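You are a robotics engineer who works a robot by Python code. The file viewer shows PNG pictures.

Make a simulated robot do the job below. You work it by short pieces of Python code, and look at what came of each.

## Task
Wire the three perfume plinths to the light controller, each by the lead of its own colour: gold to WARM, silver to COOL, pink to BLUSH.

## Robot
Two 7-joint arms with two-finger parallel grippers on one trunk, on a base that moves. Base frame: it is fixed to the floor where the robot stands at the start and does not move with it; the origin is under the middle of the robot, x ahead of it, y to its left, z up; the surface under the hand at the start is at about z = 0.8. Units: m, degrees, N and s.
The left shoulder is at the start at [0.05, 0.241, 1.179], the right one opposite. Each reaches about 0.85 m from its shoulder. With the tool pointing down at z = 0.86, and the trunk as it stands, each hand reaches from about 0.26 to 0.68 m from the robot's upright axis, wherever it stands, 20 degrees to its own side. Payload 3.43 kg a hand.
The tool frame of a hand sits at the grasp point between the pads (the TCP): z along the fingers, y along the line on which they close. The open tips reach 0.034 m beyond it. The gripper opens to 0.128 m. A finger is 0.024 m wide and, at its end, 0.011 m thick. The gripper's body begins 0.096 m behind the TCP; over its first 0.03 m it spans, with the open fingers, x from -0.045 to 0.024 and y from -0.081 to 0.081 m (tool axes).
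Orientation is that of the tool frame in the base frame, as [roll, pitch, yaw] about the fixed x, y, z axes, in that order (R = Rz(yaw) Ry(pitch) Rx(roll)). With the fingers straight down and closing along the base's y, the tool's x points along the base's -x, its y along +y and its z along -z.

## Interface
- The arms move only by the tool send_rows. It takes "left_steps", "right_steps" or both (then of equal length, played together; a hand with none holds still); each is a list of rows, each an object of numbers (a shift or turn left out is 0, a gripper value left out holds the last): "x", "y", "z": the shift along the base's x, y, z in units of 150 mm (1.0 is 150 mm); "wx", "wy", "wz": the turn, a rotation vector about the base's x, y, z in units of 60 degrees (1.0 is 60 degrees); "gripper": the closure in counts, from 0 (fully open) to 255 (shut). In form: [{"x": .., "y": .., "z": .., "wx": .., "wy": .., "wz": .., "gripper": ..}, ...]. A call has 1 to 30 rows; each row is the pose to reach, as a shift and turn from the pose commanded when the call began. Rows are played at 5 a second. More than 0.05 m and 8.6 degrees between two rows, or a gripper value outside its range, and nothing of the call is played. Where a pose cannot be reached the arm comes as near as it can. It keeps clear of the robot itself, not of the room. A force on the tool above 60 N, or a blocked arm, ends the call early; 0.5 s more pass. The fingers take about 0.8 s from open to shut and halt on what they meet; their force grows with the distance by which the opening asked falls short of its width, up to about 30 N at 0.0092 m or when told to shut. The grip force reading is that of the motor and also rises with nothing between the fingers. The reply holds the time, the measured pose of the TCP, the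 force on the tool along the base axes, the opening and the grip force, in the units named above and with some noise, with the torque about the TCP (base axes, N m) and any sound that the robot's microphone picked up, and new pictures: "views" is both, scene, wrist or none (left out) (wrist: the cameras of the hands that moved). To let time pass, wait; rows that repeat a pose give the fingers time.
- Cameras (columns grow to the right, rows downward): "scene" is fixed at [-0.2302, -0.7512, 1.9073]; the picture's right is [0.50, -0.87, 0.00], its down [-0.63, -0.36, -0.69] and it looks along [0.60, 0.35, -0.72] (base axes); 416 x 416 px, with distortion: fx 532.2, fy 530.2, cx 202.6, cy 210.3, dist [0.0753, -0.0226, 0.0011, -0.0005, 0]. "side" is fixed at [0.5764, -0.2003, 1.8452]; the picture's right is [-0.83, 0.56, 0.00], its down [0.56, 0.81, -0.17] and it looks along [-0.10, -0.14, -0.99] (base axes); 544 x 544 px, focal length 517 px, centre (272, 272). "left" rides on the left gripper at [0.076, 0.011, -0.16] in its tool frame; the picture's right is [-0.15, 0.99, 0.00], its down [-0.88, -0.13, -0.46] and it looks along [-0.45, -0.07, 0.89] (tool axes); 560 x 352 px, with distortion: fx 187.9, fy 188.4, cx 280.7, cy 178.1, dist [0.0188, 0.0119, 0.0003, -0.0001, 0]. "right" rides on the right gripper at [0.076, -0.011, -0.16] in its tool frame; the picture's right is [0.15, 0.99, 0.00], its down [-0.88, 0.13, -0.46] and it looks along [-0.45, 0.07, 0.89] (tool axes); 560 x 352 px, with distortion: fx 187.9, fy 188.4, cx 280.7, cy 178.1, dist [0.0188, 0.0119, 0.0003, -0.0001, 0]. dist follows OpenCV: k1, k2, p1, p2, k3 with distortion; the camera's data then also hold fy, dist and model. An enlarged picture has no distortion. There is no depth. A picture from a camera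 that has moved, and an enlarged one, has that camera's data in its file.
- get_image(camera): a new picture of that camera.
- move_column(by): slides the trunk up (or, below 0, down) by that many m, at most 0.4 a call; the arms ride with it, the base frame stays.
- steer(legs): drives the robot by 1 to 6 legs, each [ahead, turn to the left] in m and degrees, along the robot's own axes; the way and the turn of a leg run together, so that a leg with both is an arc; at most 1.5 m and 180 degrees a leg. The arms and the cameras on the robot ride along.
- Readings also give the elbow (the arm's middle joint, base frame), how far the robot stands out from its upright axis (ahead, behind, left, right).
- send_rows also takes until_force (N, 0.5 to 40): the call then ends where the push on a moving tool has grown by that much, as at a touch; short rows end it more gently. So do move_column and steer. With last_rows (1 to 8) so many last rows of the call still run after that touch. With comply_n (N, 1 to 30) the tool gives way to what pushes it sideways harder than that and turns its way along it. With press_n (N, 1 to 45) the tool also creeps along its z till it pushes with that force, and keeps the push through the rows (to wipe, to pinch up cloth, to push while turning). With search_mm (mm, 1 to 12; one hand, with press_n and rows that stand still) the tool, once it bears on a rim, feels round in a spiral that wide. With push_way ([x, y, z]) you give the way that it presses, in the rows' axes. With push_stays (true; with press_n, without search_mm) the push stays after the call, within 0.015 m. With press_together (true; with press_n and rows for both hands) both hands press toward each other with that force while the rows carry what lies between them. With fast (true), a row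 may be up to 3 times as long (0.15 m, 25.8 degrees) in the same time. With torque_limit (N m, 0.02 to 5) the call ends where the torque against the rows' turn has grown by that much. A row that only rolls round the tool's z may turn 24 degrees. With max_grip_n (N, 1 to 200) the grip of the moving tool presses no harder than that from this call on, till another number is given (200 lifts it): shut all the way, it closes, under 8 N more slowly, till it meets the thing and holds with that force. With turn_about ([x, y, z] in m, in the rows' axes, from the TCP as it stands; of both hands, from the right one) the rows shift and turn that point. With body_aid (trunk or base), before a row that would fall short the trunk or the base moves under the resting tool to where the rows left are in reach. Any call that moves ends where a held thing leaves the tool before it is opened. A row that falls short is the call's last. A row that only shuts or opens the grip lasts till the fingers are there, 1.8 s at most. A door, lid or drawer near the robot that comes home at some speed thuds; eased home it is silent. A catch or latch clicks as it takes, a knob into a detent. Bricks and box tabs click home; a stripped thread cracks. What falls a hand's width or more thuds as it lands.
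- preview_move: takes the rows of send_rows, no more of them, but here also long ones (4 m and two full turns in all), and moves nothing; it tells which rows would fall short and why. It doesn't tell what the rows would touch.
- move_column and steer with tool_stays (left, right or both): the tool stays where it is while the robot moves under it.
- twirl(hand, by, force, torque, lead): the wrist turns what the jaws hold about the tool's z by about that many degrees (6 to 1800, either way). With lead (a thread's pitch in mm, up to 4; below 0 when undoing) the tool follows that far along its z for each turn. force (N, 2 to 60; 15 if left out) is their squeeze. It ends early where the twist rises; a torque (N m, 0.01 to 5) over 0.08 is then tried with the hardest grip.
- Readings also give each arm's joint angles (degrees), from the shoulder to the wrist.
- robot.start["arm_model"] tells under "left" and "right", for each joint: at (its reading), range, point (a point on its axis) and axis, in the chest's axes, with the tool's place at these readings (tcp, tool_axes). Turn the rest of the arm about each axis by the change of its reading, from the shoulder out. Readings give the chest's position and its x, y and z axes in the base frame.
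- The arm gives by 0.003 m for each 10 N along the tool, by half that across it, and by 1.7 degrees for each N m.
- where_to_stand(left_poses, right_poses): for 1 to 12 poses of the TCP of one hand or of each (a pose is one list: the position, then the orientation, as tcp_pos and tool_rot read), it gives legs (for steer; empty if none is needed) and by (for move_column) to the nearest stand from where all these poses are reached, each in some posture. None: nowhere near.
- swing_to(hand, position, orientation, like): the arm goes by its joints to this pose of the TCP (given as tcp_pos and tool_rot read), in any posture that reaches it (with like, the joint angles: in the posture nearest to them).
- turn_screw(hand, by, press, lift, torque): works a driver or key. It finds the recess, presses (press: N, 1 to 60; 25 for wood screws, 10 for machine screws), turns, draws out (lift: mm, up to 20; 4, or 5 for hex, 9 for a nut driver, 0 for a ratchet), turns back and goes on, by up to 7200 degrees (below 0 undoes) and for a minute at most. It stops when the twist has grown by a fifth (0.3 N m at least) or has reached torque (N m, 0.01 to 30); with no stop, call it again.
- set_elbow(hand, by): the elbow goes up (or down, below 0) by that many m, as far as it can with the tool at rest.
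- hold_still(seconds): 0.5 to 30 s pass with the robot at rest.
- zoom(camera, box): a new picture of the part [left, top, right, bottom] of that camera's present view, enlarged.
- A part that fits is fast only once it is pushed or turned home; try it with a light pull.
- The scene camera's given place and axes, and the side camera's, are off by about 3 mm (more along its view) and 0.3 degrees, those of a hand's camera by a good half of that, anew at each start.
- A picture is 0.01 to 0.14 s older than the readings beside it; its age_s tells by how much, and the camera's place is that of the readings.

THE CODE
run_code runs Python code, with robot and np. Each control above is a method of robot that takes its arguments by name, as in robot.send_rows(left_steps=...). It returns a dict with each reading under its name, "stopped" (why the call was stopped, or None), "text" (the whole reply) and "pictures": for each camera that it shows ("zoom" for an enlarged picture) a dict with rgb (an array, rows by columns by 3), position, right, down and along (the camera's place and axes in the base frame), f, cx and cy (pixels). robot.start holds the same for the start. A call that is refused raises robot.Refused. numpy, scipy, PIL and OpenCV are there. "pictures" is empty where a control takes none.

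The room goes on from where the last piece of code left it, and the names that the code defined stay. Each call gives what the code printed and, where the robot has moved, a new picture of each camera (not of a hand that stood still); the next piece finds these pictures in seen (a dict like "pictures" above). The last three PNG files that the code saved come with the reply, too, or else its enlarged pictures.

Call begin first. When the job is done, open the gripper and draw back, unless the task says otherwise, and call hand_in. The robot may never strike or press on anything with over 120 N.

Request:
begin()

```text
The code runs in /workdir/runs/start0.
time: 0.0
left_tcp_pos: [0.4405, -0.0012, 1.1144]
left_tool_rot: [-179.9, 0.1, -179.9]
left_wrist_force: [0.7, -0.1, 0.0]
left_moment: [-0.01, 0.0, -0.01]
left_grip_width: 0.128
left_gripper_force: 0.1
left_joint angles: [112.5, 9.9, -88.1, 80.5, 111.2, -99.0, 72.8]
left_elbow: [0.3326, 0.274, 1.2957]
right_tcp_pos: [0.2866, -0.3722, 1.0758]
right_tool_rot: [180.0, -0.1, -180.0]
right_wrist_force: [-0.7, 0.7, 0.1]
right_moment: [-0.01, 0.01, 0.01]
right_grip_width: 0.128
right_gripper_force: 0.2
right_joint angles: [16.6, 99.0, 8.3, 128.4, -67.1, 103.6, -139.6]
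right_elbow: [0.0538, -0.548, 1.2376]
trunk travel left (down, up): [-0.35, 0.051]
robot x, y, heading: [0.0043, -0.0007, 0.1]
stands out: [0.486, 0.28, 0.332, 0.615]
chest position: [0.0002, -0.0008, 1.1782]
chest axes: [[1.0, 0.0, 0.0], [0.0, 1.0, 0.0], [0.0, 0.0, 1.0]]
at 0 s; pictures: scene, right, left, side
```

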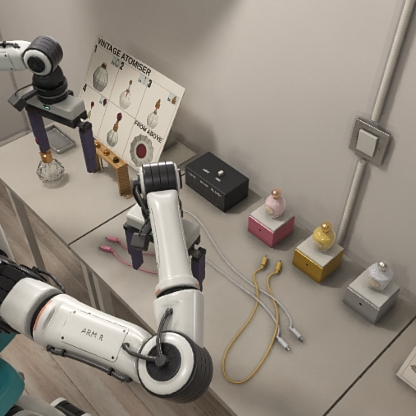

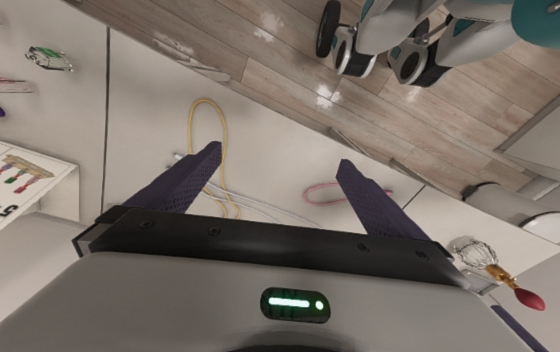

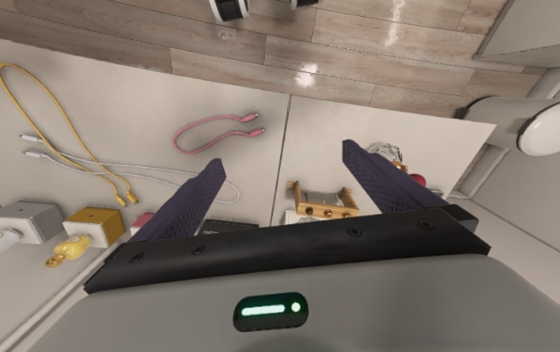

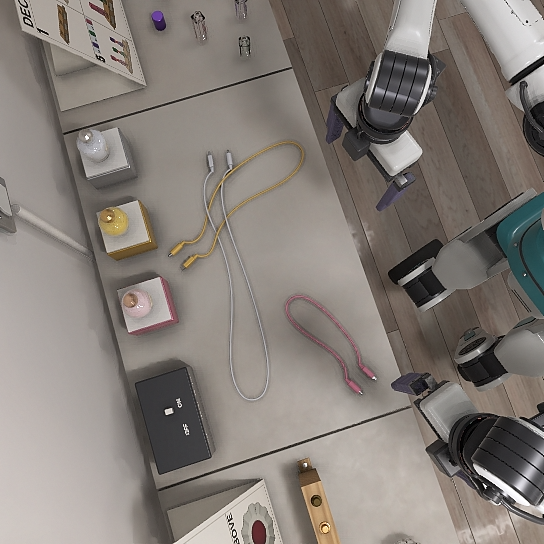

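```python
from PIL import Image
import cv2
print(robot.start.keys())
print(robot.start['arm_model'])
for k,v in robot.start['pictures'].items():
    print(k,{a:b for a,b in v.items() if a!='rgb'})
def save(p,name):
    Image.fromarray(p['rgb']).save(name)
z1=robot.zoom(camera='scene',box=[180,145,260,225]); save(z1['pictures']['zoom'],'a.png')
z2=robot.zoom(camera='scene',box=[240,180,400,340]); save(z2['pictures']['zoom'],'b.png')
z3=robot.zoom(camera='side',box=[70,110,330,370]); save(z3['pictures']['zoom'],'c.png')
print(z1['text'])
print({a:b for a,b in z1['pictures']['zoom'].items() if a!='rgb'}, z1['pictures']['zoom']['rgb'].shape)
```

```text
dict_keys(['stopped', 'text', 'time', 'left_tcp_pos', 'left_tool_rot', 'left_wrist_force', 'left_moment', 'left_grip_width', 'left_gripper_force', 'left_joint angles', 'left_elbow', 'right_tcp_pos', 'right_tool_rot', 'right_wrist_force', 'right_moment', 'right_grip_width', 'right_gripper_force', 'right_joint angles', 'right_elbow', 'trunk travel left (down, up)', 'robot x, y, heading', 'stands out', 'chest position', 'chest axes', 'pictures', 'arm_model'])
{'left': {'at': [112.48, 9.86, -88.11, 80.54, 111.16, -99.0, 72.82], 'range': [[-66.0, 170.0], [-23.0, 147.0], [-147.0, 147.0], [2.0, 144.0], [-164.0, 164.0], [-115.0, 115.0], [-172.0, 172.0]], 'point': [[0.05, 0.1767, 0.0], [0.05, 0.2411, 0.0], [0.1347, 0.2571, 0.035], [0.3351, 0.2745, 0.1187], [0.3807, 0.1906, 0.1409], [0.4406, -0.0018, 0.1728], [0.4405, -0.0018, 0.1178]], 'axis': [[0.0, -1.0, 0.0], [-0.3824, 0.0, 0.924], [-0.9103, -0.1713, -0.3767], [0.3874, -0.0325, -0.9213], [-0.2932, 0.9432, -0.1565], [-0.955, -0.2968, 0.0006], [0.0006, 0.0002, 1.0]], 'slides': [False, False, False, False, False, False, False], 'tcp': [0.4404, -0.0018, -0.0632], 'tool_axes': [[-1.0,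 -0.0014, 0.0006], [-0.0014, 1.0, -0.0002], [-0.0006, -0.0002, -1.0]]}, 'right': {'at': [16.57, 99.03, 8.31, 128.37, -67.12, 103.6, -139.56], 'range': [[-66.0, 170.0], [-23.0, 147.0], [-147.0, 147.0], [2.0, 144.0], [-164.0, 164.0], [-115.0, 115.0], [-172.0, 172.0]], 'point': [[0.05, -0.1768, 0.0], [0.05, -0.2412, 0.0], [0.0458, -0.333, 0.014], [0.0543, -0.5468, 0.055], [0.1358, -0.5015, 0.0852], [0.2867, -0.3728, 0.1331], [0.2867, -0.3728, 0.0781]], 'axis': [[0.0, -1.0, 0.0], [-0.9585, 0.0, -0.2852], [-0.0448, -0.9876, 0.1505], [-0.4172, 0.1554, 0.8954], [0.7395, 0.6308, 0.2351], [-0.649, 0.7608, -0.0002], [0.0001, -0.0001, -1.0]], 'slides': [False, False, False, False, False, False, False], 'tcp': [0.2867, -0.3728, -0.1029], 'tool_axes': [[-1.0, -0.0004, -0.0001], [-0.0004, 1.0, -0.0001], [0.0001, -0.0001, -1.0]]}}
scene {'position': array([-0.2302, -0.7512,  1.9073]), 'right': array([ 0.501 , -0.8655,  0.    ]), 'down': array([-0.6264, -0.3626, -0.6901]), 'along': array([ 0.5972,  0.3457, -0.7237]), 'f': 532.2, 'cx': 202.6, 'cy': 210.3, 'fy': 530.2, 'dist': array([ 0.0753, -0.0226,  0.0011, -0.0005,  0.    ]), 'model': 'radial', 'age_s': 0.102}
right {'position': array([ 0.2094, -0.385 ,  1.2341]), 'right': array([-1.461e-01,  9.893e-01, -2.000e-04]), 'down': array([0.88  , 0.13  , 0.4567]), 'along': array([ 0.4519,  0.0665, -0.8896]), 'f': 187.9, 'cx': 280.7, 'cy': 178.1, 'fy': 188.4, 'dist': array([ 0.0188,  0.0119,  0.0003, -0.0001,  0.    ]), 'model': 'radial', 'age_s': 0.09}
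left {'position': array([0.3641, 0.0088, 1.2749]), 'right': array([ 0.1455,  0.9893, -0.0017]), 'down': array([ 0.8808, -0.1287,  0.4557]), 'along': array([ 0.4507, -0.0678, -0.8901]), 'f': 187.9, 'cx': 280.7, 'cy': 178.1, 'fy': 188.4, 'dist': array([ 0.0188,  0.0119,  0.0003, -0.0001,  0.    ]), 'model': 'radial', 'age_s': 0.096}
side {'position': array([ 0.5764, -0.2003,  1.8452]), 'right': array([-0.8261,  0.5636,  0.    ]), 'down': array([ 0.5553,  0.8138, -0.1714]), 'along': array([-0.0966, -0.1416, -0.9852]), 'f': 516.7, 'cx': 272.0, 'cy': 272.0, 'age_s': 0.112}
5.19 times; it has an f, cx and cy of its own
{'position': array([-0.2302, -0.7512,  1.9073]), 'right': array([ 0.501 , -0.8655,  0.    ]), 'down': array([-0.6264, -0.3626, -0.6901]), 'along': array([ 0.5972,  0.3457, -0.7237]), 'f': 2761.0, 'cx': 117.6, 'cy': 339.6, 'age_s': 0.102} (416, 416, 3)
at 0 s; pictures: a.png, b.png, c.png
```

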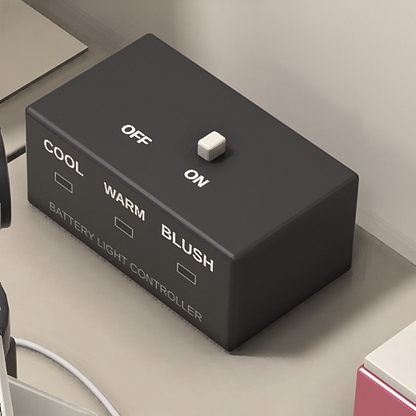

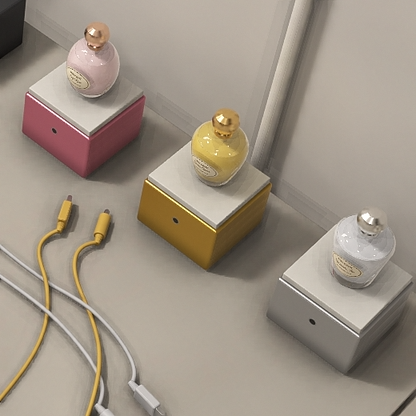

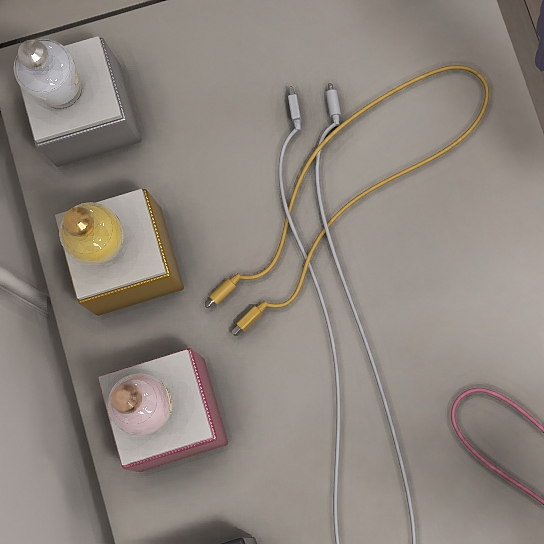

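```python
def zoom(cam,box,name=None):
    z=robot.zoom(camera=cam,box=box)['pictures']['zoom']
    if name: save(z,name)
    return z
zg=zoom('side',[150,215,230,295],'a.png')
zs=zoom('side',[180,125,260,205],'b.png')
zp=zoom('side',[320,340,400,420],'c.png')
```

```text
at 0 s; pictures: a.png, b.png, c.png
```

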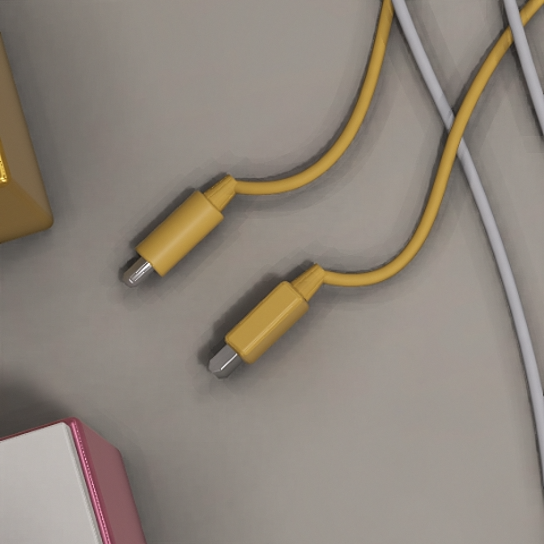

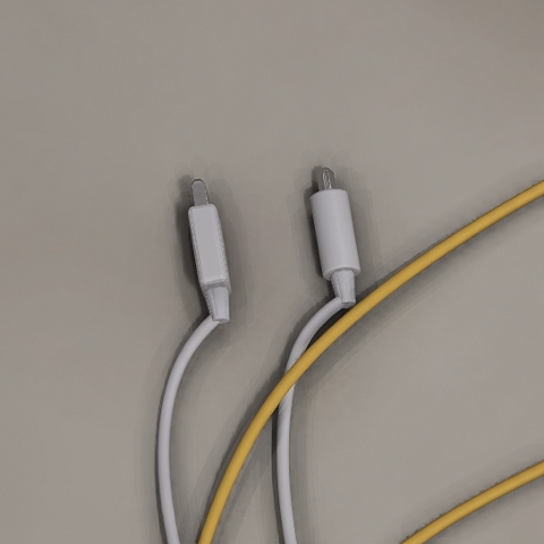

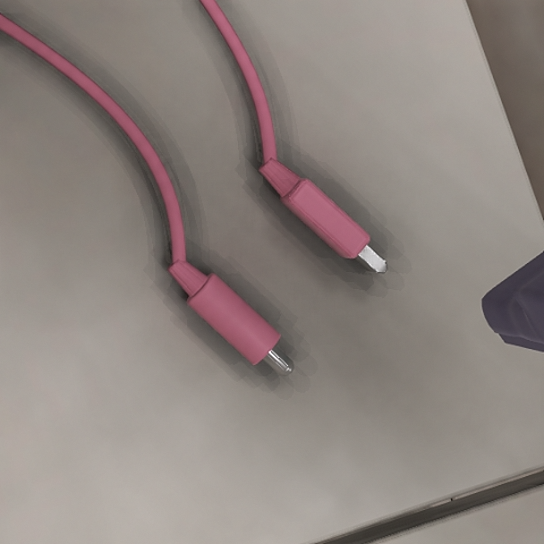

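```python
sg=zoom('scene',[240,240,300,300],'a.png')
ss=zoom('scene',[260,305,320,365],'b.png')
sp=zoom('scene',[85,215,145,275],'c.png')
```

```text
at 0 s; pictures: a.png, b.png, c.png
```

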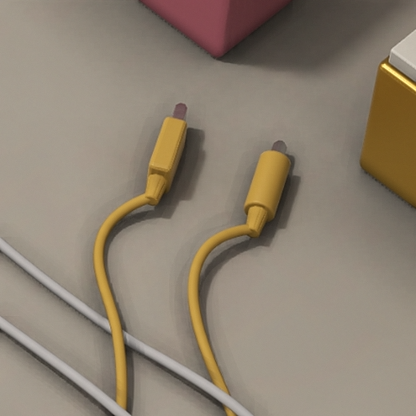

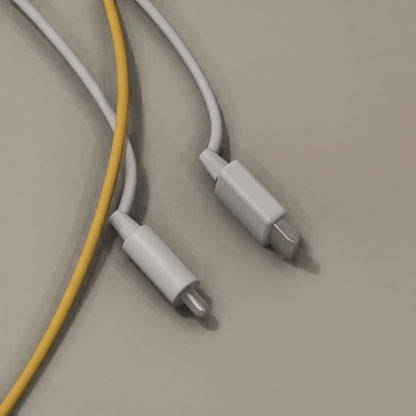

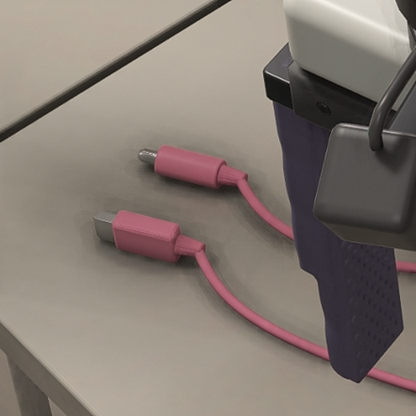

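```python
from scipy.spatial.transform import Rotation as Rot
np.set_printoptions(precision=4,suppress=True,linewidth=150)
def ray(p,u,v):
    f=p['f']; fy=p.get('fy',f)
    if 'dist' in p and p['dist'] is not None:
        K=np.array([[f,0,p['cx']],[0,fy,p['cy']],[0,0,1]])
        x,y=cv2.undistortPoints(np.array([[[u,v]]],float),K,np.array(p['dist'],float))[0,0]
    else:
        x=(u-p['cx'])/f; y=(v-p['cy'])/fy
    d=np.array(p['right'])*x+np.array(p['down'])*y+np.array(p['along'])
    return np.array(p['position'],float),d/np.linalg.norm(d)
def proj(p,X):
    d=np.array(X,float)-p['position']
    c=np.array([d@p['right'],d@p['down'],d@p['along']])
    f=p['f']; fy=p.get('fy',f)
    if 'dist' in p and p['dist'] is not None:
        K=np.array([[f,0,p['cx']],[0,fy,p['cy']],[0,0,1]])
        return cv2.projectPoints(c.reshape(1,3),np.zeros(3),np.zeros(3),K,np.array(p['dist'],float))[0].ravel()
    return np.array([p['cx']+f*c[0]/c[2],p['cy']+fy*c[1]/c[2]])
def onz(p,u,v,z):
    o,d=ray(p,u,v); return o+d*(z-o[2])/d[2]
def onplane(p,u,v,P0,n):
    o,d=ray(p,u,v); return o+d*((np.array(P0)-o)@n)/(d@n)
def tri(*obs):
    A=np.zeros((3,3));b=np.zeros(3);rs=[]
    for p,u,v in obs:
        o,d=ray(p,u,v); M=np.eye(3)-np.outer(d,d); A+=M;b+=M@o;rs.append((o,M))
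    X=np.linalg.solve(A,b)
    return X,np.array([np.linalg.norm(M@(X-o)) for o,M in rs])
print('gold barrel tip',tri((zg,128,282),(sg,282,143)))
print('gold barrel rear',tri((zg,232,182),(sg,254,233)))
print('gold usb tip',tri((zg,215,372),(sg,181,106)))
print('gold usb rear',tri((zg,320,270),(sg,153,200)))
print('silver barrel tip',tri((zs,326,168),(ss,204,313)))
print('silver barrel rear',tri((zs,346,303),(ss,114,216)))
print('silver usb tip',tri((zs,198,181),(ss,295,249)))
print('silver usb rear',tri((zs,221,320),(ss,204,154)))
print('pink barrel tip',tri((zp,291,371),(sp,139,154)))
print('pink barrel rear',tri((zp,174,266),(sp,246,179)))
print('pink usb tip',tri((zp,385,268),(sp,95,225)))
print('pink usb rear',tri((zp,265,165),(sp,203,250)))
zc=zoom('side',[120,355,240,475],'a.png')
zpl=zoom('side',[100,255,190,345],'b.png')
spl=zoom('scene',[235,185,305,255],'c.png')
sc=z1['pictures']['zoom']
```

```text
gold barrel tip (array([ 0.6296, -0.4945,  0.8007]), array([0.0032, 0.0032]))
gold barrel rear (array([ 0.5866, -0.503 ,  0.7994]), array([0.0035, 0.0035]))
gold usb tip (array([ 0.6225, -0.4549,  0.8061]), array([0.0032, 0.0032]))
gold usb rear (array([ 0.5794, -0.4643,  0.8022]), array([0.0033, 0.0033]))
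silver barrel tip (array([ 0.4006, -0.619 ,  0.8027]), array([0.0036, 0.0036]))
silver barrel rear (array([ 0.4196, -0.5784,  0.8016]), array([0.004, 0.004]))
silver usb tip (array([ 0.4363, -0.6364,  0.8056]), array([0.004, 0.004]))
silver usb rear (array([ 0.4553, -0.5951,  0.8038]), array([0.0037, 0.0037]))
pink barrel tip (array([ 0.4628, -0.0448,  0.7999]), array([0.0026, 0.0026]))
pink barrel rear (array([ 0.4736, -0.0885,  0.7995]), array([0.0021, 0.0021]))
pink usb tip (array([ 0.4234, -0.0536,  0.8024]), array([0.0023, 0.0023]))
pink usb rear (array([ 0.4348, -0.097 ,  0.8018]), array([0.0024, 0.0024]))
at 0 s; pictures: a.png, b.png, c.png
```

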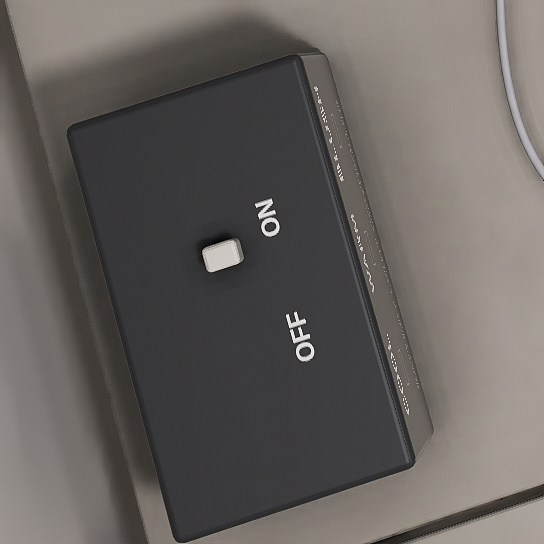

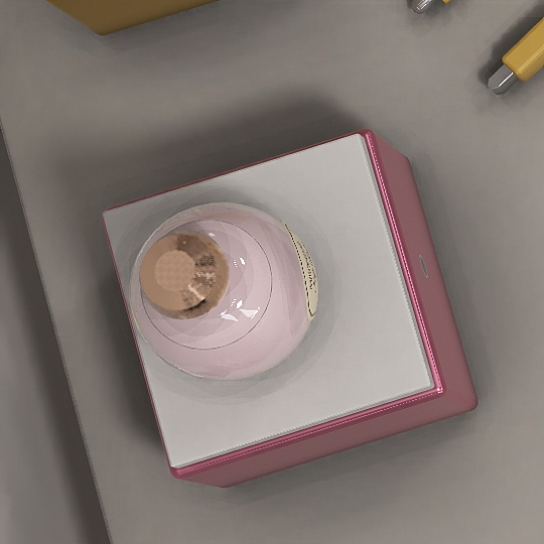

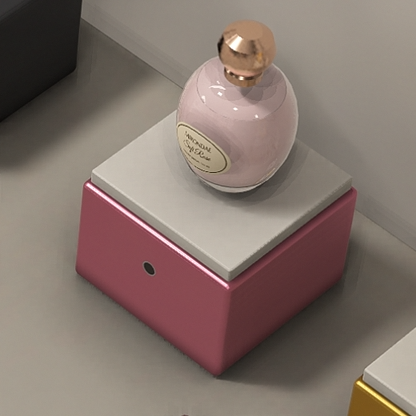

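```python
print('ctrl top front right',tri((zc,298,56),(sc,233,257)))
print('ctrl top front left',tri((zc,413,462),(sc,27,109)))
print('ctrl top back right',tri((zc,68,128),(sc,357,178)))
print('ctrl top back left',tri((zc,175,541),(sc,149,34)))
print('ctrl bottom front right',tri((zc,326,55),(sc,231,349)))
print('blush',tri((zc,337,130),(sc,186,273)))
print('warm',tri((zc,371,248),(sc,124,226)))
print('cool',tri((zc,405,366),(sc,63,183)))
print('pink socket',tri((zpl,423,266),(spl,149,268)))
print('pink top front right',tri((zpl,362,133),(spl,229,272)))
print('pink top front left',tri((zpl,434,386),(spl,92,172)))
print('pink bot front right',tri((zpl,410,158),(spl,219,376)))
print('pink cap',tri((zpl,174,270),(spl,247,33)))
S0=robot.start['pictures']['side']
for uv in [(291,68),(411,406),(63,133),(158,488)]:
    print(uv,onz(S0,*uv,0.798))
zgl=zoom('side',[85,180,175,270],'a.png')
sgl=zoom('scene',[283,215,353,285],'b.png')
ssl=zoom('scene',[335,255,405,325],'c.png')
```

```text
ctrl top front right (array([ 0.7128, -0.28  ,  0.8686]), array([0.0029, 0.0029]))
ctrl top front left (array([ 0.7618, -0.1204,  0.8651]), array([0.0024, 0.0024]))
ctrl top back right (array([ 0.8063, -0.3084,  0.8646]), array([0.0037, 0.0037]))
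ctrl top back left (array([ 0.8561, -0.1476,  0.8637]), array([0.0036, 0.0036]))
ctrl bottom front right (array([ 0.7131, -0.2802,  0.7966]), array([0.0021, 0.0021]))
blush (array([ 0.7207, -0.2477,  0.8334]), array([0.003, 0.003]))
warm (array([ 0.7354, -0.1994,  0.8335]), array([0.0026, 0.0026]))
cool (array([ 0.7498, -0.1513,  0.8321]), array([0.0028, 0.0028]))
pink socket (array([ 0.6716, -0.4114,  0.8339]), array([0.0034, 0.0034]))
pink top front right (array([ 0.6621, -0.4523,  0.8637]), array([0.0031, 0.0031]))
pink top front left (array([ 0.6868, -0.372 ,  0.8624]), array([0.0026, 0.0026]))
pink bot front right (array([ 0.6599, -0.4544,  0.795 ]), array([0.0021, 0.0021]))
pink cap (array([ 0.72  , -0.4259,  0.9497]), array([0.004, 0.004]))
(291, 68) [ 0.1813 -0.705   0.798 ]
(411, 406) [0.3986 0.0245 0.798 ]
(63, 133) [ 0.6747 -0.8565  0.798 ]
(158, 488) [ 0.8913 -0.1267  0.798 ]
at 0 s; pictures: a.png, b.png, c.png
```

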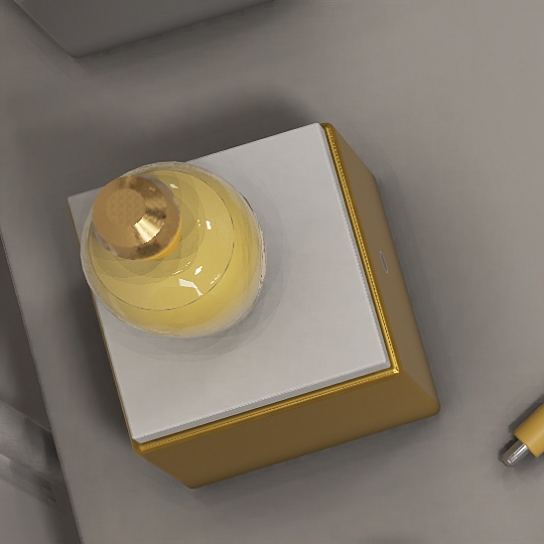

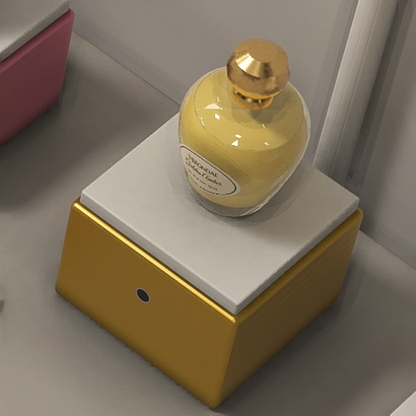

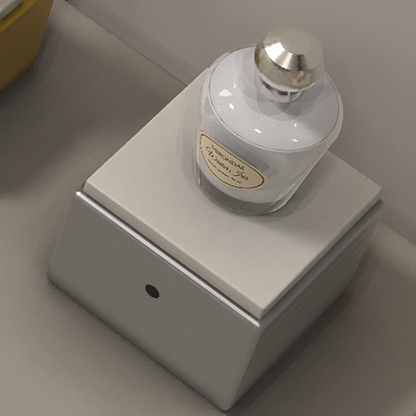

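```python
zoom('scene',[0,200,216,416],'a.png')
zoom('side',[300,150,544,394],'b.png')
zoom('right',[280,0,560,280],'c.png')
```

```text
at 0 s; pictures: a.png, b.png, c.png
```

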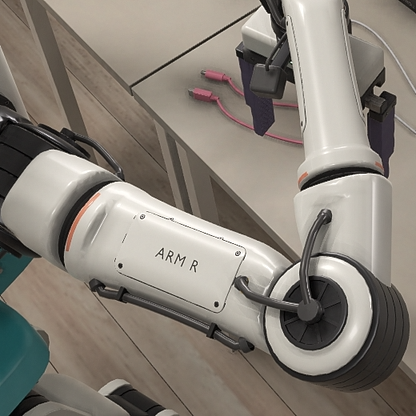

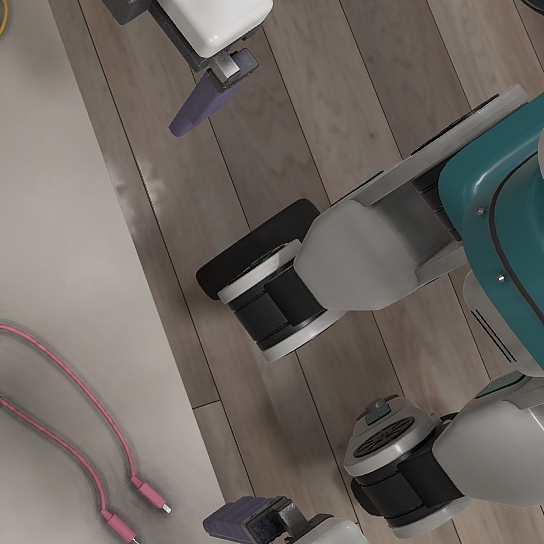

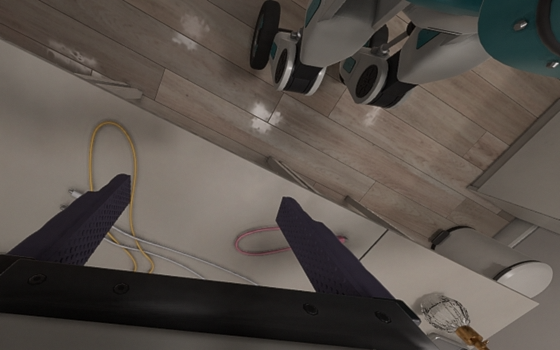

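```python
TH=np.radians(-16.7)
N=np.array([np.cos(TH),np.sin(TH),0]); T=np.array([-np.sin(TH),np.cos(TH),0]); Z=np.array([0,0,1.])
M=np.stack([N,T,Z],1)   # table axes -> base
def tb(p): return M.T@np.array(p,float)
def bs(a,b,z): return M@np.array([a,b,z],float)
r=robot.steer(legs=[[0,-78],[0.225,0],[0,61.3]])
print(r['text'])
print(tb([*r['robot x, y, heading'][:2],0]))
```

```text
time: 7.8
left_tcp_pos: [0.4661, -0.3541, 1.1161]
left_tool_rot: [-180.0, 0.1, 163.0]
left_wrist_force: [-0.7, -0.1, -0.5]
left_moment: [0.03, -0.01, -0.03]
left_grip_width: 0.128
left_gripper_force: 0.0
left_joint angles: [112.4, 9.8, -88.0, 80.5, 111.1, -99.1, 72.8]
left_elbow: [0.4462, -0.0586, 1.2967]
right_tcp_pos: [0.2085, -0.6635, 1.0774]
right_tool_rot: [179.9, 0.1, 162.8]
right_wrist_force: [0.1, 0.1, -0.5]
right_moment: [0.02, -0.01, 0.0]
right_grip_width: 0.128
right_gripper_force: 0.1
right_joint angles: [16.7, 99.0, 8.2, 128.4, -67.1, 103.7, -139.6]
right_elbow: [-0.0634, -0.7613, 1.2362]
trunk travel left (down, up): [-0.35, 0.051]
robot x, y, heading: [0.0458, -0.2202, -17.5]
stands out: [0.485, 0.28, 0.332, 0.615]
chest position: [0.0452, -0.2215, 1.1791]
chest axes: [[0.9553, -0.2957, 0.0001], [0.2957, 0.9553, 0.0003], [-0.0002, -0.0003, 1.0]]
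[ 0.1071 -0.1978  0.    ]
at 8 s; pictures: scene, right, left, side
```

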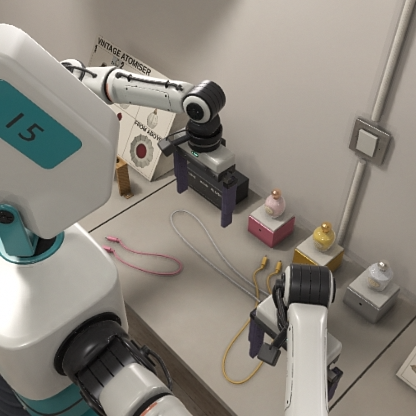

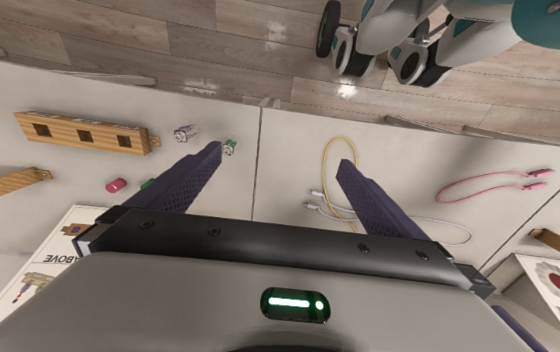

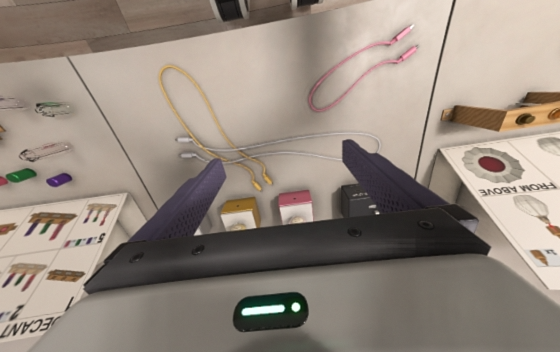

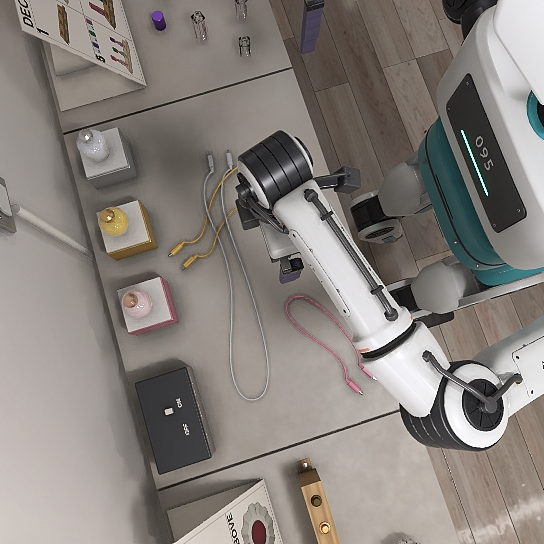

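```python
AM=robot.start['arm_model']
ST={}
def upd(r):
    global ST
    for k,v in r.items():
        if k not in('pictures','text'): ST[k]=v
    return r
upd(r)
def Rrpy(rpy): return Rot.from_euler('xyz',rpy,degrees=True).as_matrix()
def rpy(R): return Rot.from_matrix(R).as_euler('xyz',degrees=True)
def pose(h): return np.array(ST[h+'_tcp_pos'],float),Rrpy(ST[h+'_tool_rot'])
def chest():
    return np.array(ST['chest position'],float),np.array(ST['chest axes'],float).T
def fk(h,q,full=False,ch=None):
    m=AM[h]; R=np.eye(3); t=np.zeros(3); pts=[];axs=[]
    for i in range(7):
        p=np.array(m['point'][i]); a=np.array(m['axis'][i]); a=a/np.linalg.norm(a)
        pts.append(R@p+t); axs.append(R@a)
        Ri=Rot.from_rotvec(a*np.radians(q[i]-m['at'][i])).as_matrix()
        t=R@(p-Ri@p)+t; R=R@Ri
    P=R@np.array(m['tcp'])+t; RR=R@np.array(m['tool_axes']).T
    c,C=ch if ch is not None else chest()
    if full: return c+C@P,C@RR,[c+C@p for p in pts],[C@a for a in axs]
    return c+C@P,C@RR
for h in('left','right'):
    p,R=fk(h,ST[h+'_joint angles']); print(p,rpy(R),pose(h)[0],ST[h+'_tool_rot'])
print(chest())
zoom('scene',[160,140,260,240],'a.png')
zoom('left',[200,150,400,250],'b.png')
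zoom('side',[270,0,350,80],'c.png')
```

```text
[ 0.4651 -0.3536  1.1159] [179.9726  -0.0642 162.8104] [ 0.4661 -0.3541  1.1161] [-180.0, 0.1, 163.0]
[ 0.2084 -0.6624  1.0761] [-179.9839   -0.0605  162.8874] [ 0.2085 -0.6635  1.0774] [179.9, 0.1, 162.8]
(array([ 0.0452, -0.2215,  1.1791]), array([[ 0.9553,  0.2957, -0.0002],
       [-0.2957,  0.9553, -0.0003],
       [ 0.0001,  0.0003,  1.    ]]))
at 8 s; pictures: a.png, b.png, c.png
```

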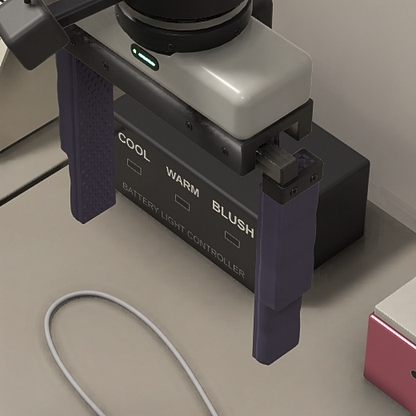

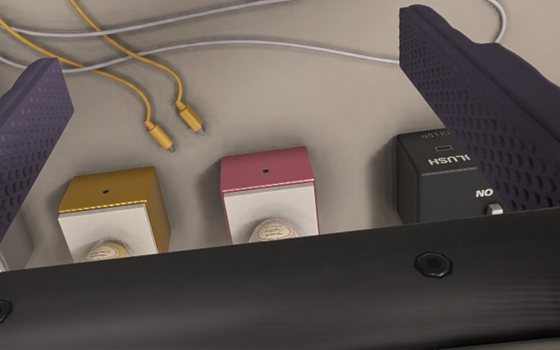

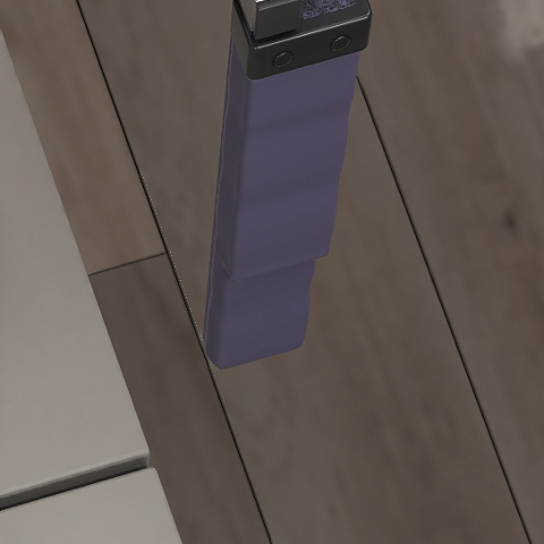

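```python
from scipy.optimize import least_squares
R0=np.diag([-1.,1,-1])
def rx(d): return Rot.from_euler('x',d,degrees=True).as_matrix()
def ry(d): return Rot.from_euler('y',d,degrees=True).as_matrix()
def rz(d): return Rot.from_euler('z',d,degrees=True).as_matrix()
def ori(psi,tilt=0,roll=0): return M@rz(psi)@rx(roll)@ry(-tilt)@R0
def rv(R): return Rot.from_matrix(R).as_rotvec()
def _rod(a,th):
    K=np.array([[0,-a[2],a[1]],[a[2],0,-a[0]],[-a[1],a[0],0]]); return np.eye(3)+np.sin(th)*K+(1-np.cos(th))*K@K
_AM={h:(np.array(AM[h]['point']),np.array(AM[h]['axis'])/np.linalg.norm(AM[h]['axis'],axis=1)[:,None],np.array(AM[h]['at']),np.array(AM[h]['tcp']),np.array(AM[h]['tool_axes']).T,np.array(AM[h]['range'])) for h in AM}
def fk(h,q,full=False,ch=None):
    Pt,Ax,At,tcp,TA,_=_AM[h]; R=np.eye(3); t=np.zeros(3); pts=[];axs=[]
    for i in range(7):
        p=Pt[i];a=Ax[i]; pts.append(R@p+t); axs.append(R@a)
        Ri=_rod(a,np.radians(q[i]-At[i])); t=R@(p-Ri@p)+t; R=R@Ri
    c,C=ch if ch is not None else chest()
    P=c+C@(R@tcp+t); RR=C@R@TA
    if full: return P,RR,c+np.array(pts)@C.T,np.array(axs)@C.T
    return P,RR
def ik(h,P,R,q0,ch=None,it=60,center=0.3):
    rg=_AM[h][5]; q=np.clip(np.array(q0,float),rg[:,0]+1,rg[:,1]-1); ch=ch or chest()
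    for k in range(it):
        p,Rr,pts,axs=fk(h,q,True,ch)
        e=np.r_[P-p,0.3*rv(R@Rr.T)]
        J=np.vstack([np.cross(axs,p-pts).T,0.3*axs.T])
        Ji=J.T@np.linalg.inv(J@J.T+1e-4*np.eye(6))
        g=(np.exp(-(q-rg[:,0])/15)-np.exp(-(rg[:,1]-q)/15))*center*(k<it-10)
        dq=Ji@e+(np.eye(7)-np.linalg.pinv(J)@J)@g
        m=np.abs(dq).max()
        if m>0.4: dq*=0.4/m
        q=np.clip(q+np.degrees(dq),rg[:,0]+1,rg[:,1]-1)
    p,Rr,pts,axs=fk(h,q,True,ch)
    err=np.linalg.norm(np.r_[P-p,0.3*rv(R@Rr.T)])
    return q,err,np.minimum(q-rg[:,0],rg[:,1]-q).min(),pts[3]
def tip2tcp(tip,R): return np.array(tip)-0.034*R[:,2]
qn={'left':[16.6,60,8.3,100,-67,90,0],'right':[16.6,60,8.3,100,-67,90,0]}
def ikall(h,P,R,n=12,ch=None,seed=0):
    rs=np.random.RandomState(seed); rg=_AM[h][5]; out=[]
    for k in range(n):
        q0=ST[h+'_joint angles'] if k==0 else rg[:,0]+(rg[:,1]-rg[:,0])*(0.15+0.7*rs.rand(7))
        q,e,m,el=ik(h,P,R,q0,ch)
        if e<1e-3 and not any(np.abs(q-o[0]).max()<25 for o in out): out.append((q,m,tb(el)))
    return sorted(out,key=lambda o:-o[1])
tests={'cool':(0.742,0.07,0.828,0),'blush':(0.742,-0.03,0.828,0),'pinkP':(0.742,-0.2,0.828,0),'goldP':(0.742,-0.36,0.828,0),'silvP':(0.742,-0.52,0.828,0),'pinkusb':(0.43,0.05,0.798,121),'silv':(0.6,-0.46,0.798,-98)}
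for name,(a,b,z,psi) in tests.items():
  for tilt in(0,20):
    for h in('left','right'):
        R=ori(psi,tilt); P=tip2tcp(bs(a,b,z),R)
        o=ikall(h,P,R,6)
        if o: print(name,tilt,h,[(np.round(q).astype(int).tolist(),round(m)) for q,m,el in o[:3]])
        else: print(name,tilt,h,'--')
```

```text
cool 0 left [([83, 22, -94, 38, 91, -81, 17], 34), ([81, 22, -86, 38, -96, 84, -163], 9), ([88, -15, 108, 38, 77, 77, 158], 8)]
cool 0 right --
cool 20 left [([80, 42, -92, 77, 71, -64, 41], 51), ([84, 41, -98, 77, -106, 62, -138], 34), ([50, -22, 38, 77, 146, 91, 152], 1)]
cool 20 right --
blush 0 left [([83, 11, -94, 36, 90, -82, 25], 33), ([81, 11, -87, 36, -96, 84, -155], 17)]
blush 0 right --
blush 20 left [([81, 30, -94, 76, 69, -67, 52], 48), ([85, 29, -100, 76, -108, 64, -127], 45)]
blush 20 right --
pinkP 0 left --
pinkP 0 right --
pinkP 20 left [([81, 3, -94, 57, 67, -71, 60], 26), ([84, 2, -100, 57, -108, 68, -119], 25)]
pinkP 20 right [([84, 1, -99, 55, -108, 68, -120], 24)]
goldP 0 left --
goldP 0 right [([83, 7, -92, 31, 89, -82, 24], 29), ([81, 7, -87, 31, -96, 84, -156], 16)]
goldP 20 left --
goldP 20 right [([85, 26, -100, 74, -108, 64, -127], 45)]
silvP 0 left --
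silvP 0 right [([80, 22, -81, 31, 81, -84, 8], 29), ([86, -8, 104, 31, 79, 79, 157], 15)]
silvP 20 left --
silvP 20 right [([83, 45, -97, 74, -103, 60, -146], 26), ([55, -20, 48, 74, 142, 88, 144], 3), ([102, -20, 131, 74, 86, 46, 124], 3)]
pinkusb 0 left [([51, 64, -72, 130, -113, 87, 5], 14), ([80, 65, -104, 130, -108, 76, 10], 14), ([15, 46, -27, 130, 52, -111, 171], 1)]
pinkusb 0 right --
pinkusb 20 left [([94, 41, -121, 118, -94, 83, 18], 26)]
pinkusb 20 right [([68, -19, -89, 64, 80, -72, -41], 4), ([71, -19, -94, 64, -94, 69, 140], 4)]
silv 0 left --
silv 0 right [([71, 46, -83, 90, -103, 83, -38], 32), ([60, 44, -67, 90, 69, -91, 139], 24)]
silv 20 left --
silv 20 right [([89, 30, -111, 84, -98, 86, -26], 29), ([83, 31, -103, 84, 76, -91, 153], 19), ([33, -20, 9, 84, 134, 113, -99], 2)]
at 8 s; pictures: none, as the robot has not moved
```

```python
def mkrows(dP,dR,n,grip=None,ease=True):
    rows=[]
    for i in range(1,n+1):
        s=i/n
        if ease: s=0.5*s+0.5*(0.5-0.5*np.cos(np.pi*s))
        d=dP*s/0.15; w=np.degrees(dR)*s/60
        row=dict(x=float(d[0]),y=float(d[1]),z=float(d[2]),wx=float(w[0]),wy=float(w[1]),wz=float(w[2]))
        if grip is not None: row['gripper']=grip
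        rows.append(row)
    return rows
def show(h,r=None):
    p,R=pose(h); tip=p+0.034*R[:,2]
    Rt=M.T@R@R0.T; e=Rot.from_matrix(Rt).as_euler('YXZ'[::-1],degrees=True)
    print(f"{h} t={ST['time']} tip(a,b,z)={tb(tip)} psi,roll,tilt=({e[0]:.1f},{e[1]:.1f},{-e[2]:.1f}) F={np.round(tb(ST[h+'_wrist_force']),1)} w={ST[h+'_grip_width']} gf={ST[h+'_gripper_force']} q={np.round(ST[h+'_joint angles']).astype(int).tolist()}", ('STOP '+str(r['stopped'])) if r is not None and r.get('stopped') else '')
    if r is not None:
        known=('time','left_','right_','trunk','robot x','stands','chest')
        ex=[l for l in r['text'].split('\n') if not l.startswith(known)]
        if ex: print('   ',ex)
def rel(h,dP,dR=np.zeros(3),step=0.025,astep=6,grip=None,hold=0,quiet=False,ease=True,**kw):
    dP=np.array(dP,float); dR=np.array(dR,float)
    n=int(max(1,np.ceil(np.linalg.norm(dP)/step),np.ceil(np.degrees(np.linalg.norm(dR))/astep)))
    k=int(np.ceil((n+hold)/30))
    for j in range(k):
        rows=mkrows(dP/k,dR/k,int(np.ceil(n/k)),grip,ease)
        if j==k-1: rows+=[rows[-1]]*min(hold,30-len(rows))
        r=upd(robot.send_rows(**{h+'_steps':rows},**kw))
        if r['stopped']: break
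    if not quiet: show(h,r)
    return r
def go(h,tip,R=None,check=True,**kw):
    p,Rc=pose(h)
    if R is None: R=Rc
    P=tip2tcp(bs(*tip),R); dP=P-p; dR=rv(R@Rc.T)
    if check:
        pv=robot.preview_move(**{h+'_steps':mkrows(dP,dR,12,ease=False)})
        if not okprev(pv):
            print('PREVIEW:',pv['text']); return None
    return rel(h,dP,dR,**kw)
def tipof(h):
    p,R=pose(h); return tb(p+0.034*R[:,2])
p,Rc=pose('left'); R=ori(30); P=tip2tcp(bs(0.46,0.05,0.90),R)
pv=robot.preview_move(left_steps=mkrows(P-p,rv(R@Rc.T),12,ease=False)); print(pv)
S1=seen['side']
print('hip front',[tb(onz(S1,420,175,z)) for z in(0.8,0.9,1.0)], 'chest front',[tb(onz(S1,447,170,z)) for z in(1.1,1.2)])
g=robot.get_image(camera='left'); print(g.keys())
```

```text
{'stopped': None, 'text': 'every row is in reach', 'every row is in reach': '', 'pictures': {}}
hip front [array([ 0.192 , -0.3037,  0.8   ]), array([ 0.232 , -0.2772,  0.9   ]), array([ 0.2719, -0.2506,  1.    ])] chest front [array([ 0.2701, -0.2192,  1.1   ]), array([ 0.3156, -0.1933,  1.2   ])]
dict_keys(['stopped', 'text', 'taken', 'pictures'])
at 8 s; pictures: scene, side
```

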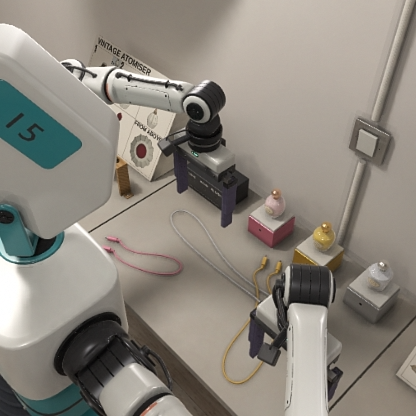

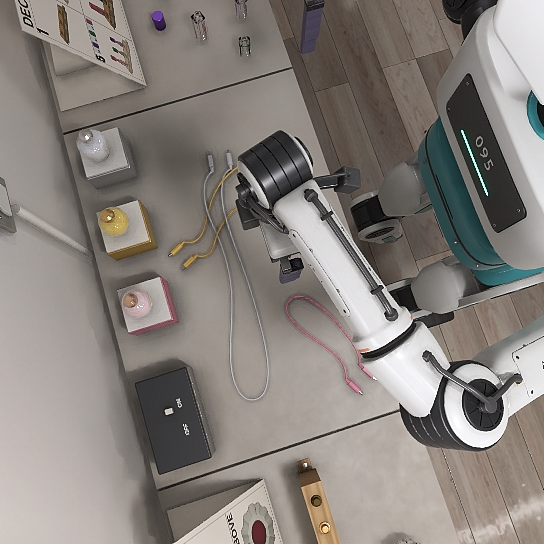

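```python
def okprev(pv): return pv['text'].startswith('every row is in reach')
r=go('left',(0.47,0.03,0.98),ori(30))
r=go('left',(0.46,0.05,0.87),ori(30))
def cam(c): return robot.get_image(camera=c)['pictures'][c]
def zat(c,X,half,name=None,base=None):
    p=base or cam(c); u,v=proj(p,X); H,W=p['rgb'].shape[:2]
    hw=half*W/H
    u=np.clip(u,hw,W-hw); v=np.clip(v,half,H-half)
    return zoom(c,[int(round(u-hw)),int(round(v-half)),int(round(u+hw)),int(round(v+half))],name)
print(tb([0.429,-0.075,0.8]),tb([0.468,-0.066,0.8]))
l1=zat('left',[0.445,-0.07,0.802],35,'a.png')
print(l1['rgb'].shape,l1['f'])
```

```text
left t=10.4 tip(a,b,z)=[0.4703 0.029  0.9784] psi,roll,tilt=(30.0,-0.1,-0.4) F=[-0.7  0.5  0.8] w=0.128 gf=0.0 q=[107, 59, -96, 124, 103, -92, 96] 
    ["left joints allow a turn about the tool's z of: [270.0, -80.0]"]
left t=11.9 tip(a,b,z)=[0.4588 0.0515 0.8712] psi,roll,tilt=(30.0,0.3,0.1) F=[ 0.5  0.1 -0.6] w=0.128 gf=0.0 q=[99, 64, -107, 128, 87, -81, 95] 
    ["left joints allow a turn about the tool's z of: [260.0, -70.0]"]
[0.4325 0.0514 0.8   ] [0.4672 0.0713 0.8   ]
(350, 560, 3) 941.5
at 12 s; pictures: scene, left, side, a.png
```

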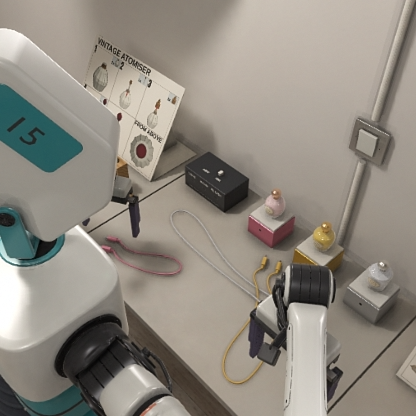

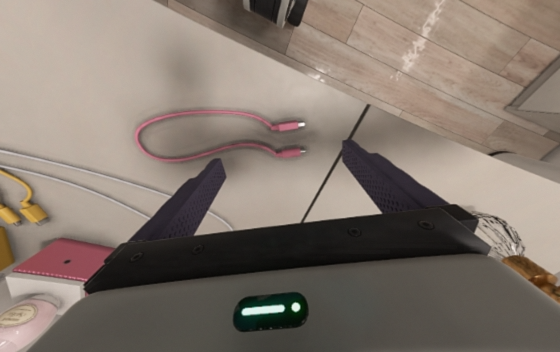

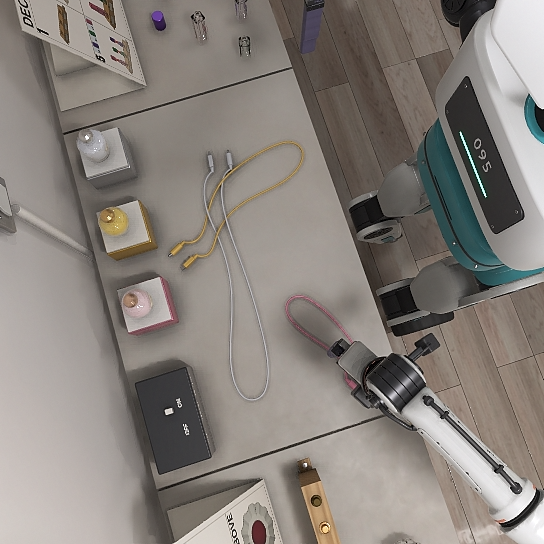

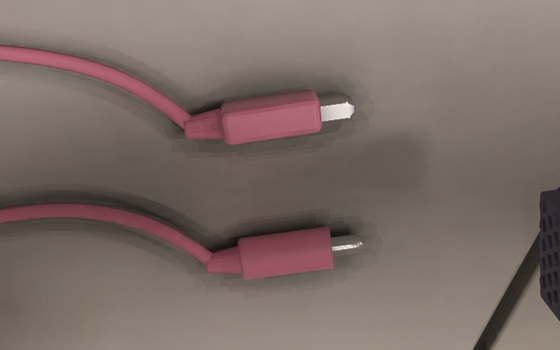

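```python
r=go('left',(0.56,0.06,0.83),ori(0),grip=255,hold=3)
lc=cam('left'); save(lc,'a.png')
r=rel('left',[0,0,-0.04],step=0.002,ease=False,until_force=3)
r=upd(robot.hold_still(seconds=1)); show('left',r)
zoom('left',[224,115,336,185],'b.png')
r=rel('left',[0,0,0.03])
```

```text
left t=13.7 tip(a,b,z)=[0.561  0.0599 0.83  ] psi,roll,tilt=(-0.2,-0.3,0.3) F=[0.1 0.2 0. ] w=0.0 gf=23.2 q=[92, 53, -107, 104, 88, -75, 51] 
    ["left joints allow a turn about the tool's z of: [220.0, -120.0]"]
left t=17.6 tip(a,b,z)=[0.5605 0.0594 0.8002] psi,roll,tilt=(-0.2,-0.3,0.3) F=[ 0.3 -0.2  1. ] w=0.0 gf=23.1 q=[88, 52, -108, 102, 85, -72, 52] STOP stopped in row 17 (left hand): the force on the tool changed by as much as was asked; the commanded pose now lies on the row's line, as far along as the tool got
    ["left joints allow a turn about the tool's z of: [220.0, -120.0]", "stopped in row 17 (left hand): the force on the tool changed by as much as was asked; the commanded pose now lies on the row's line, as far along as the tool got"]
left t=18.6 tip(a,b,z)=[0.5605 0.0594 0.8002] psi,roll,tilt=(-0.2,-0.3,0.3) F=[-0.4 -0.   0. ] w=0.0 gf=23.6 q=[88, 52, -108, 102, 85, -72, 52] 
left t=19.5 tip(a,b,z)=[0.5604 0.0598 0.8302] psi,roll,tilt=(-0.2,-0.3,0.3) F=[-0.9  0.8  0.3] w=0.0 gf=23.5 q=[91, 53, -106, 104, 87, -75, 52] 
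    ["left joints allow a turn about the tool's z of: [220.0, -120.0]"]
at 19 s; pictures: scene, left, side, a.png, b.png
```

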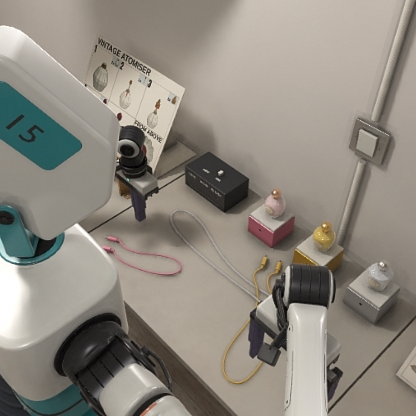

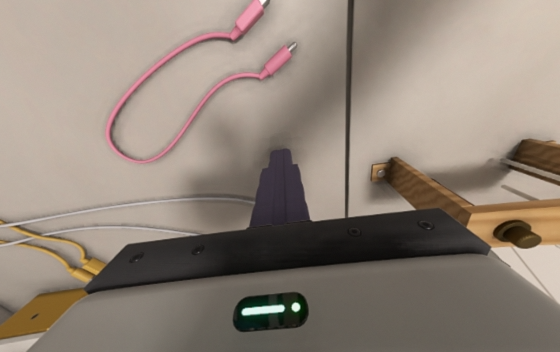

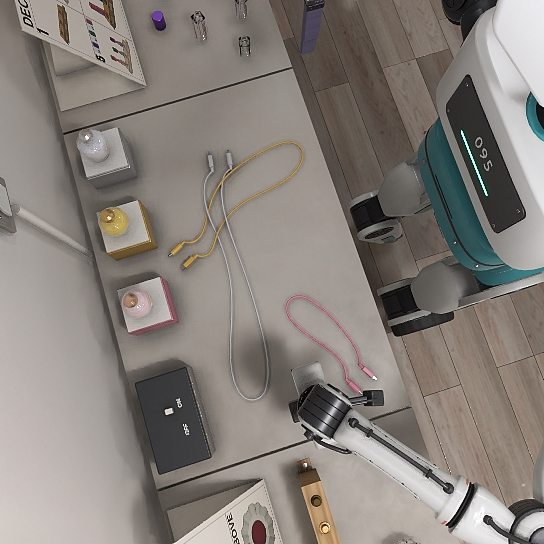

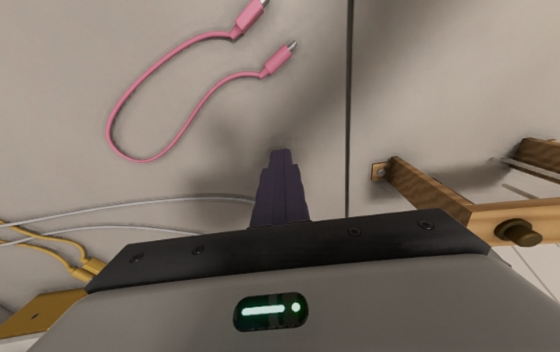

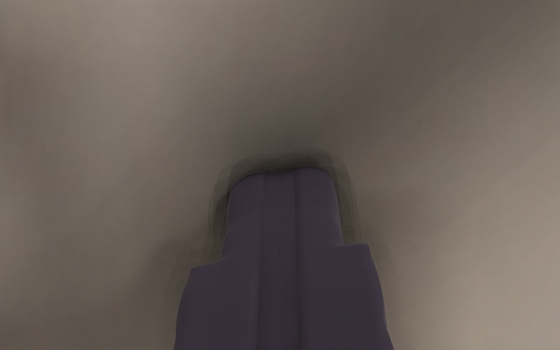

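```python
C0=robot.start['pictures']['scene']
print('card bottom corner',tb(onz(S0,263,480,0.8)), 'card top right',[tb(onz(C0,186,88,z)) for z in (1.0,1.05,1.1)], tri((S0,168,510),(C0,186,88)))
print('rack',tb(onz(S0,305,462,0.8)),tb(onz(S0,305,472,0.88)))
def zrec(h,X,half,name=None):
    p,R=pose(h); z=zat(h,bs(*X),half,name); z['hand']=h; z['P']=p; z['R']=R; return z
SK={'blush':np.array([0.762,-0.03,0.837]),'warm':np.array([0.762,0.02,0.837]),'cool':np.array([0.762,0.07,0.837]),
    'pink':np.array([0.762,-0.201,0.837]),'gold':np.array([0.762,-0.36,0.837]),'silver':np.array([0.762,-0.52,0.837])}
r=go('left',(0.62,0.02,0.88),ori(0,15),grip=0)
r=go('left',(0.69,0.02,0.86),ori(0,30),hold=2)
V1=zrec('left',SK['warm'],40,'a.png'); V1p=zrec('left',SK['pink'],35,'b.png')
```

```text
card bottom corner [0.6937 0.1814 0.8   ] card top right [array([0.9011, 0.2504, 1.    ]), array([0.8512, 0.1933, 1.05  ]), array([0.8012, 0.1362, 1.1   ])] (array([ 0.7975, -0.1127,  1.1104]), array([0.0061, 0.0061]))
rack [0.6065 0.1744 0.8   ] [0.6121 0.1752 0.88  ]
left t=20.7 tip(a,b,z)=[0.6211 0.0199 0.8802] psi,roll,tilt=(-0.1,0.2,14.9) F=[-0.3  0.6 -0.2] w=0.128 gf=0.0 q=[94, 49, -103, 107, 76, -73, 62] 
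    ["left joints allow a turn about the tool's z of: [230.0, -110.0]"]
left t=21.8 tip(a,b,z)=[0.688  0.0185 0.8602] psi,roll,tilt=(0.1,-0.2,29.8) F=[-0.1  0.1  0. ] w=0.128 gf=0.1 q=[88, 48, -104, 104, 56, -62, 69] 
    ["left joints allow a turn about the tool's z of: [260.0, -110.0]"]
at 22 s; pictures: scene, left, side, a.png, b.png
```

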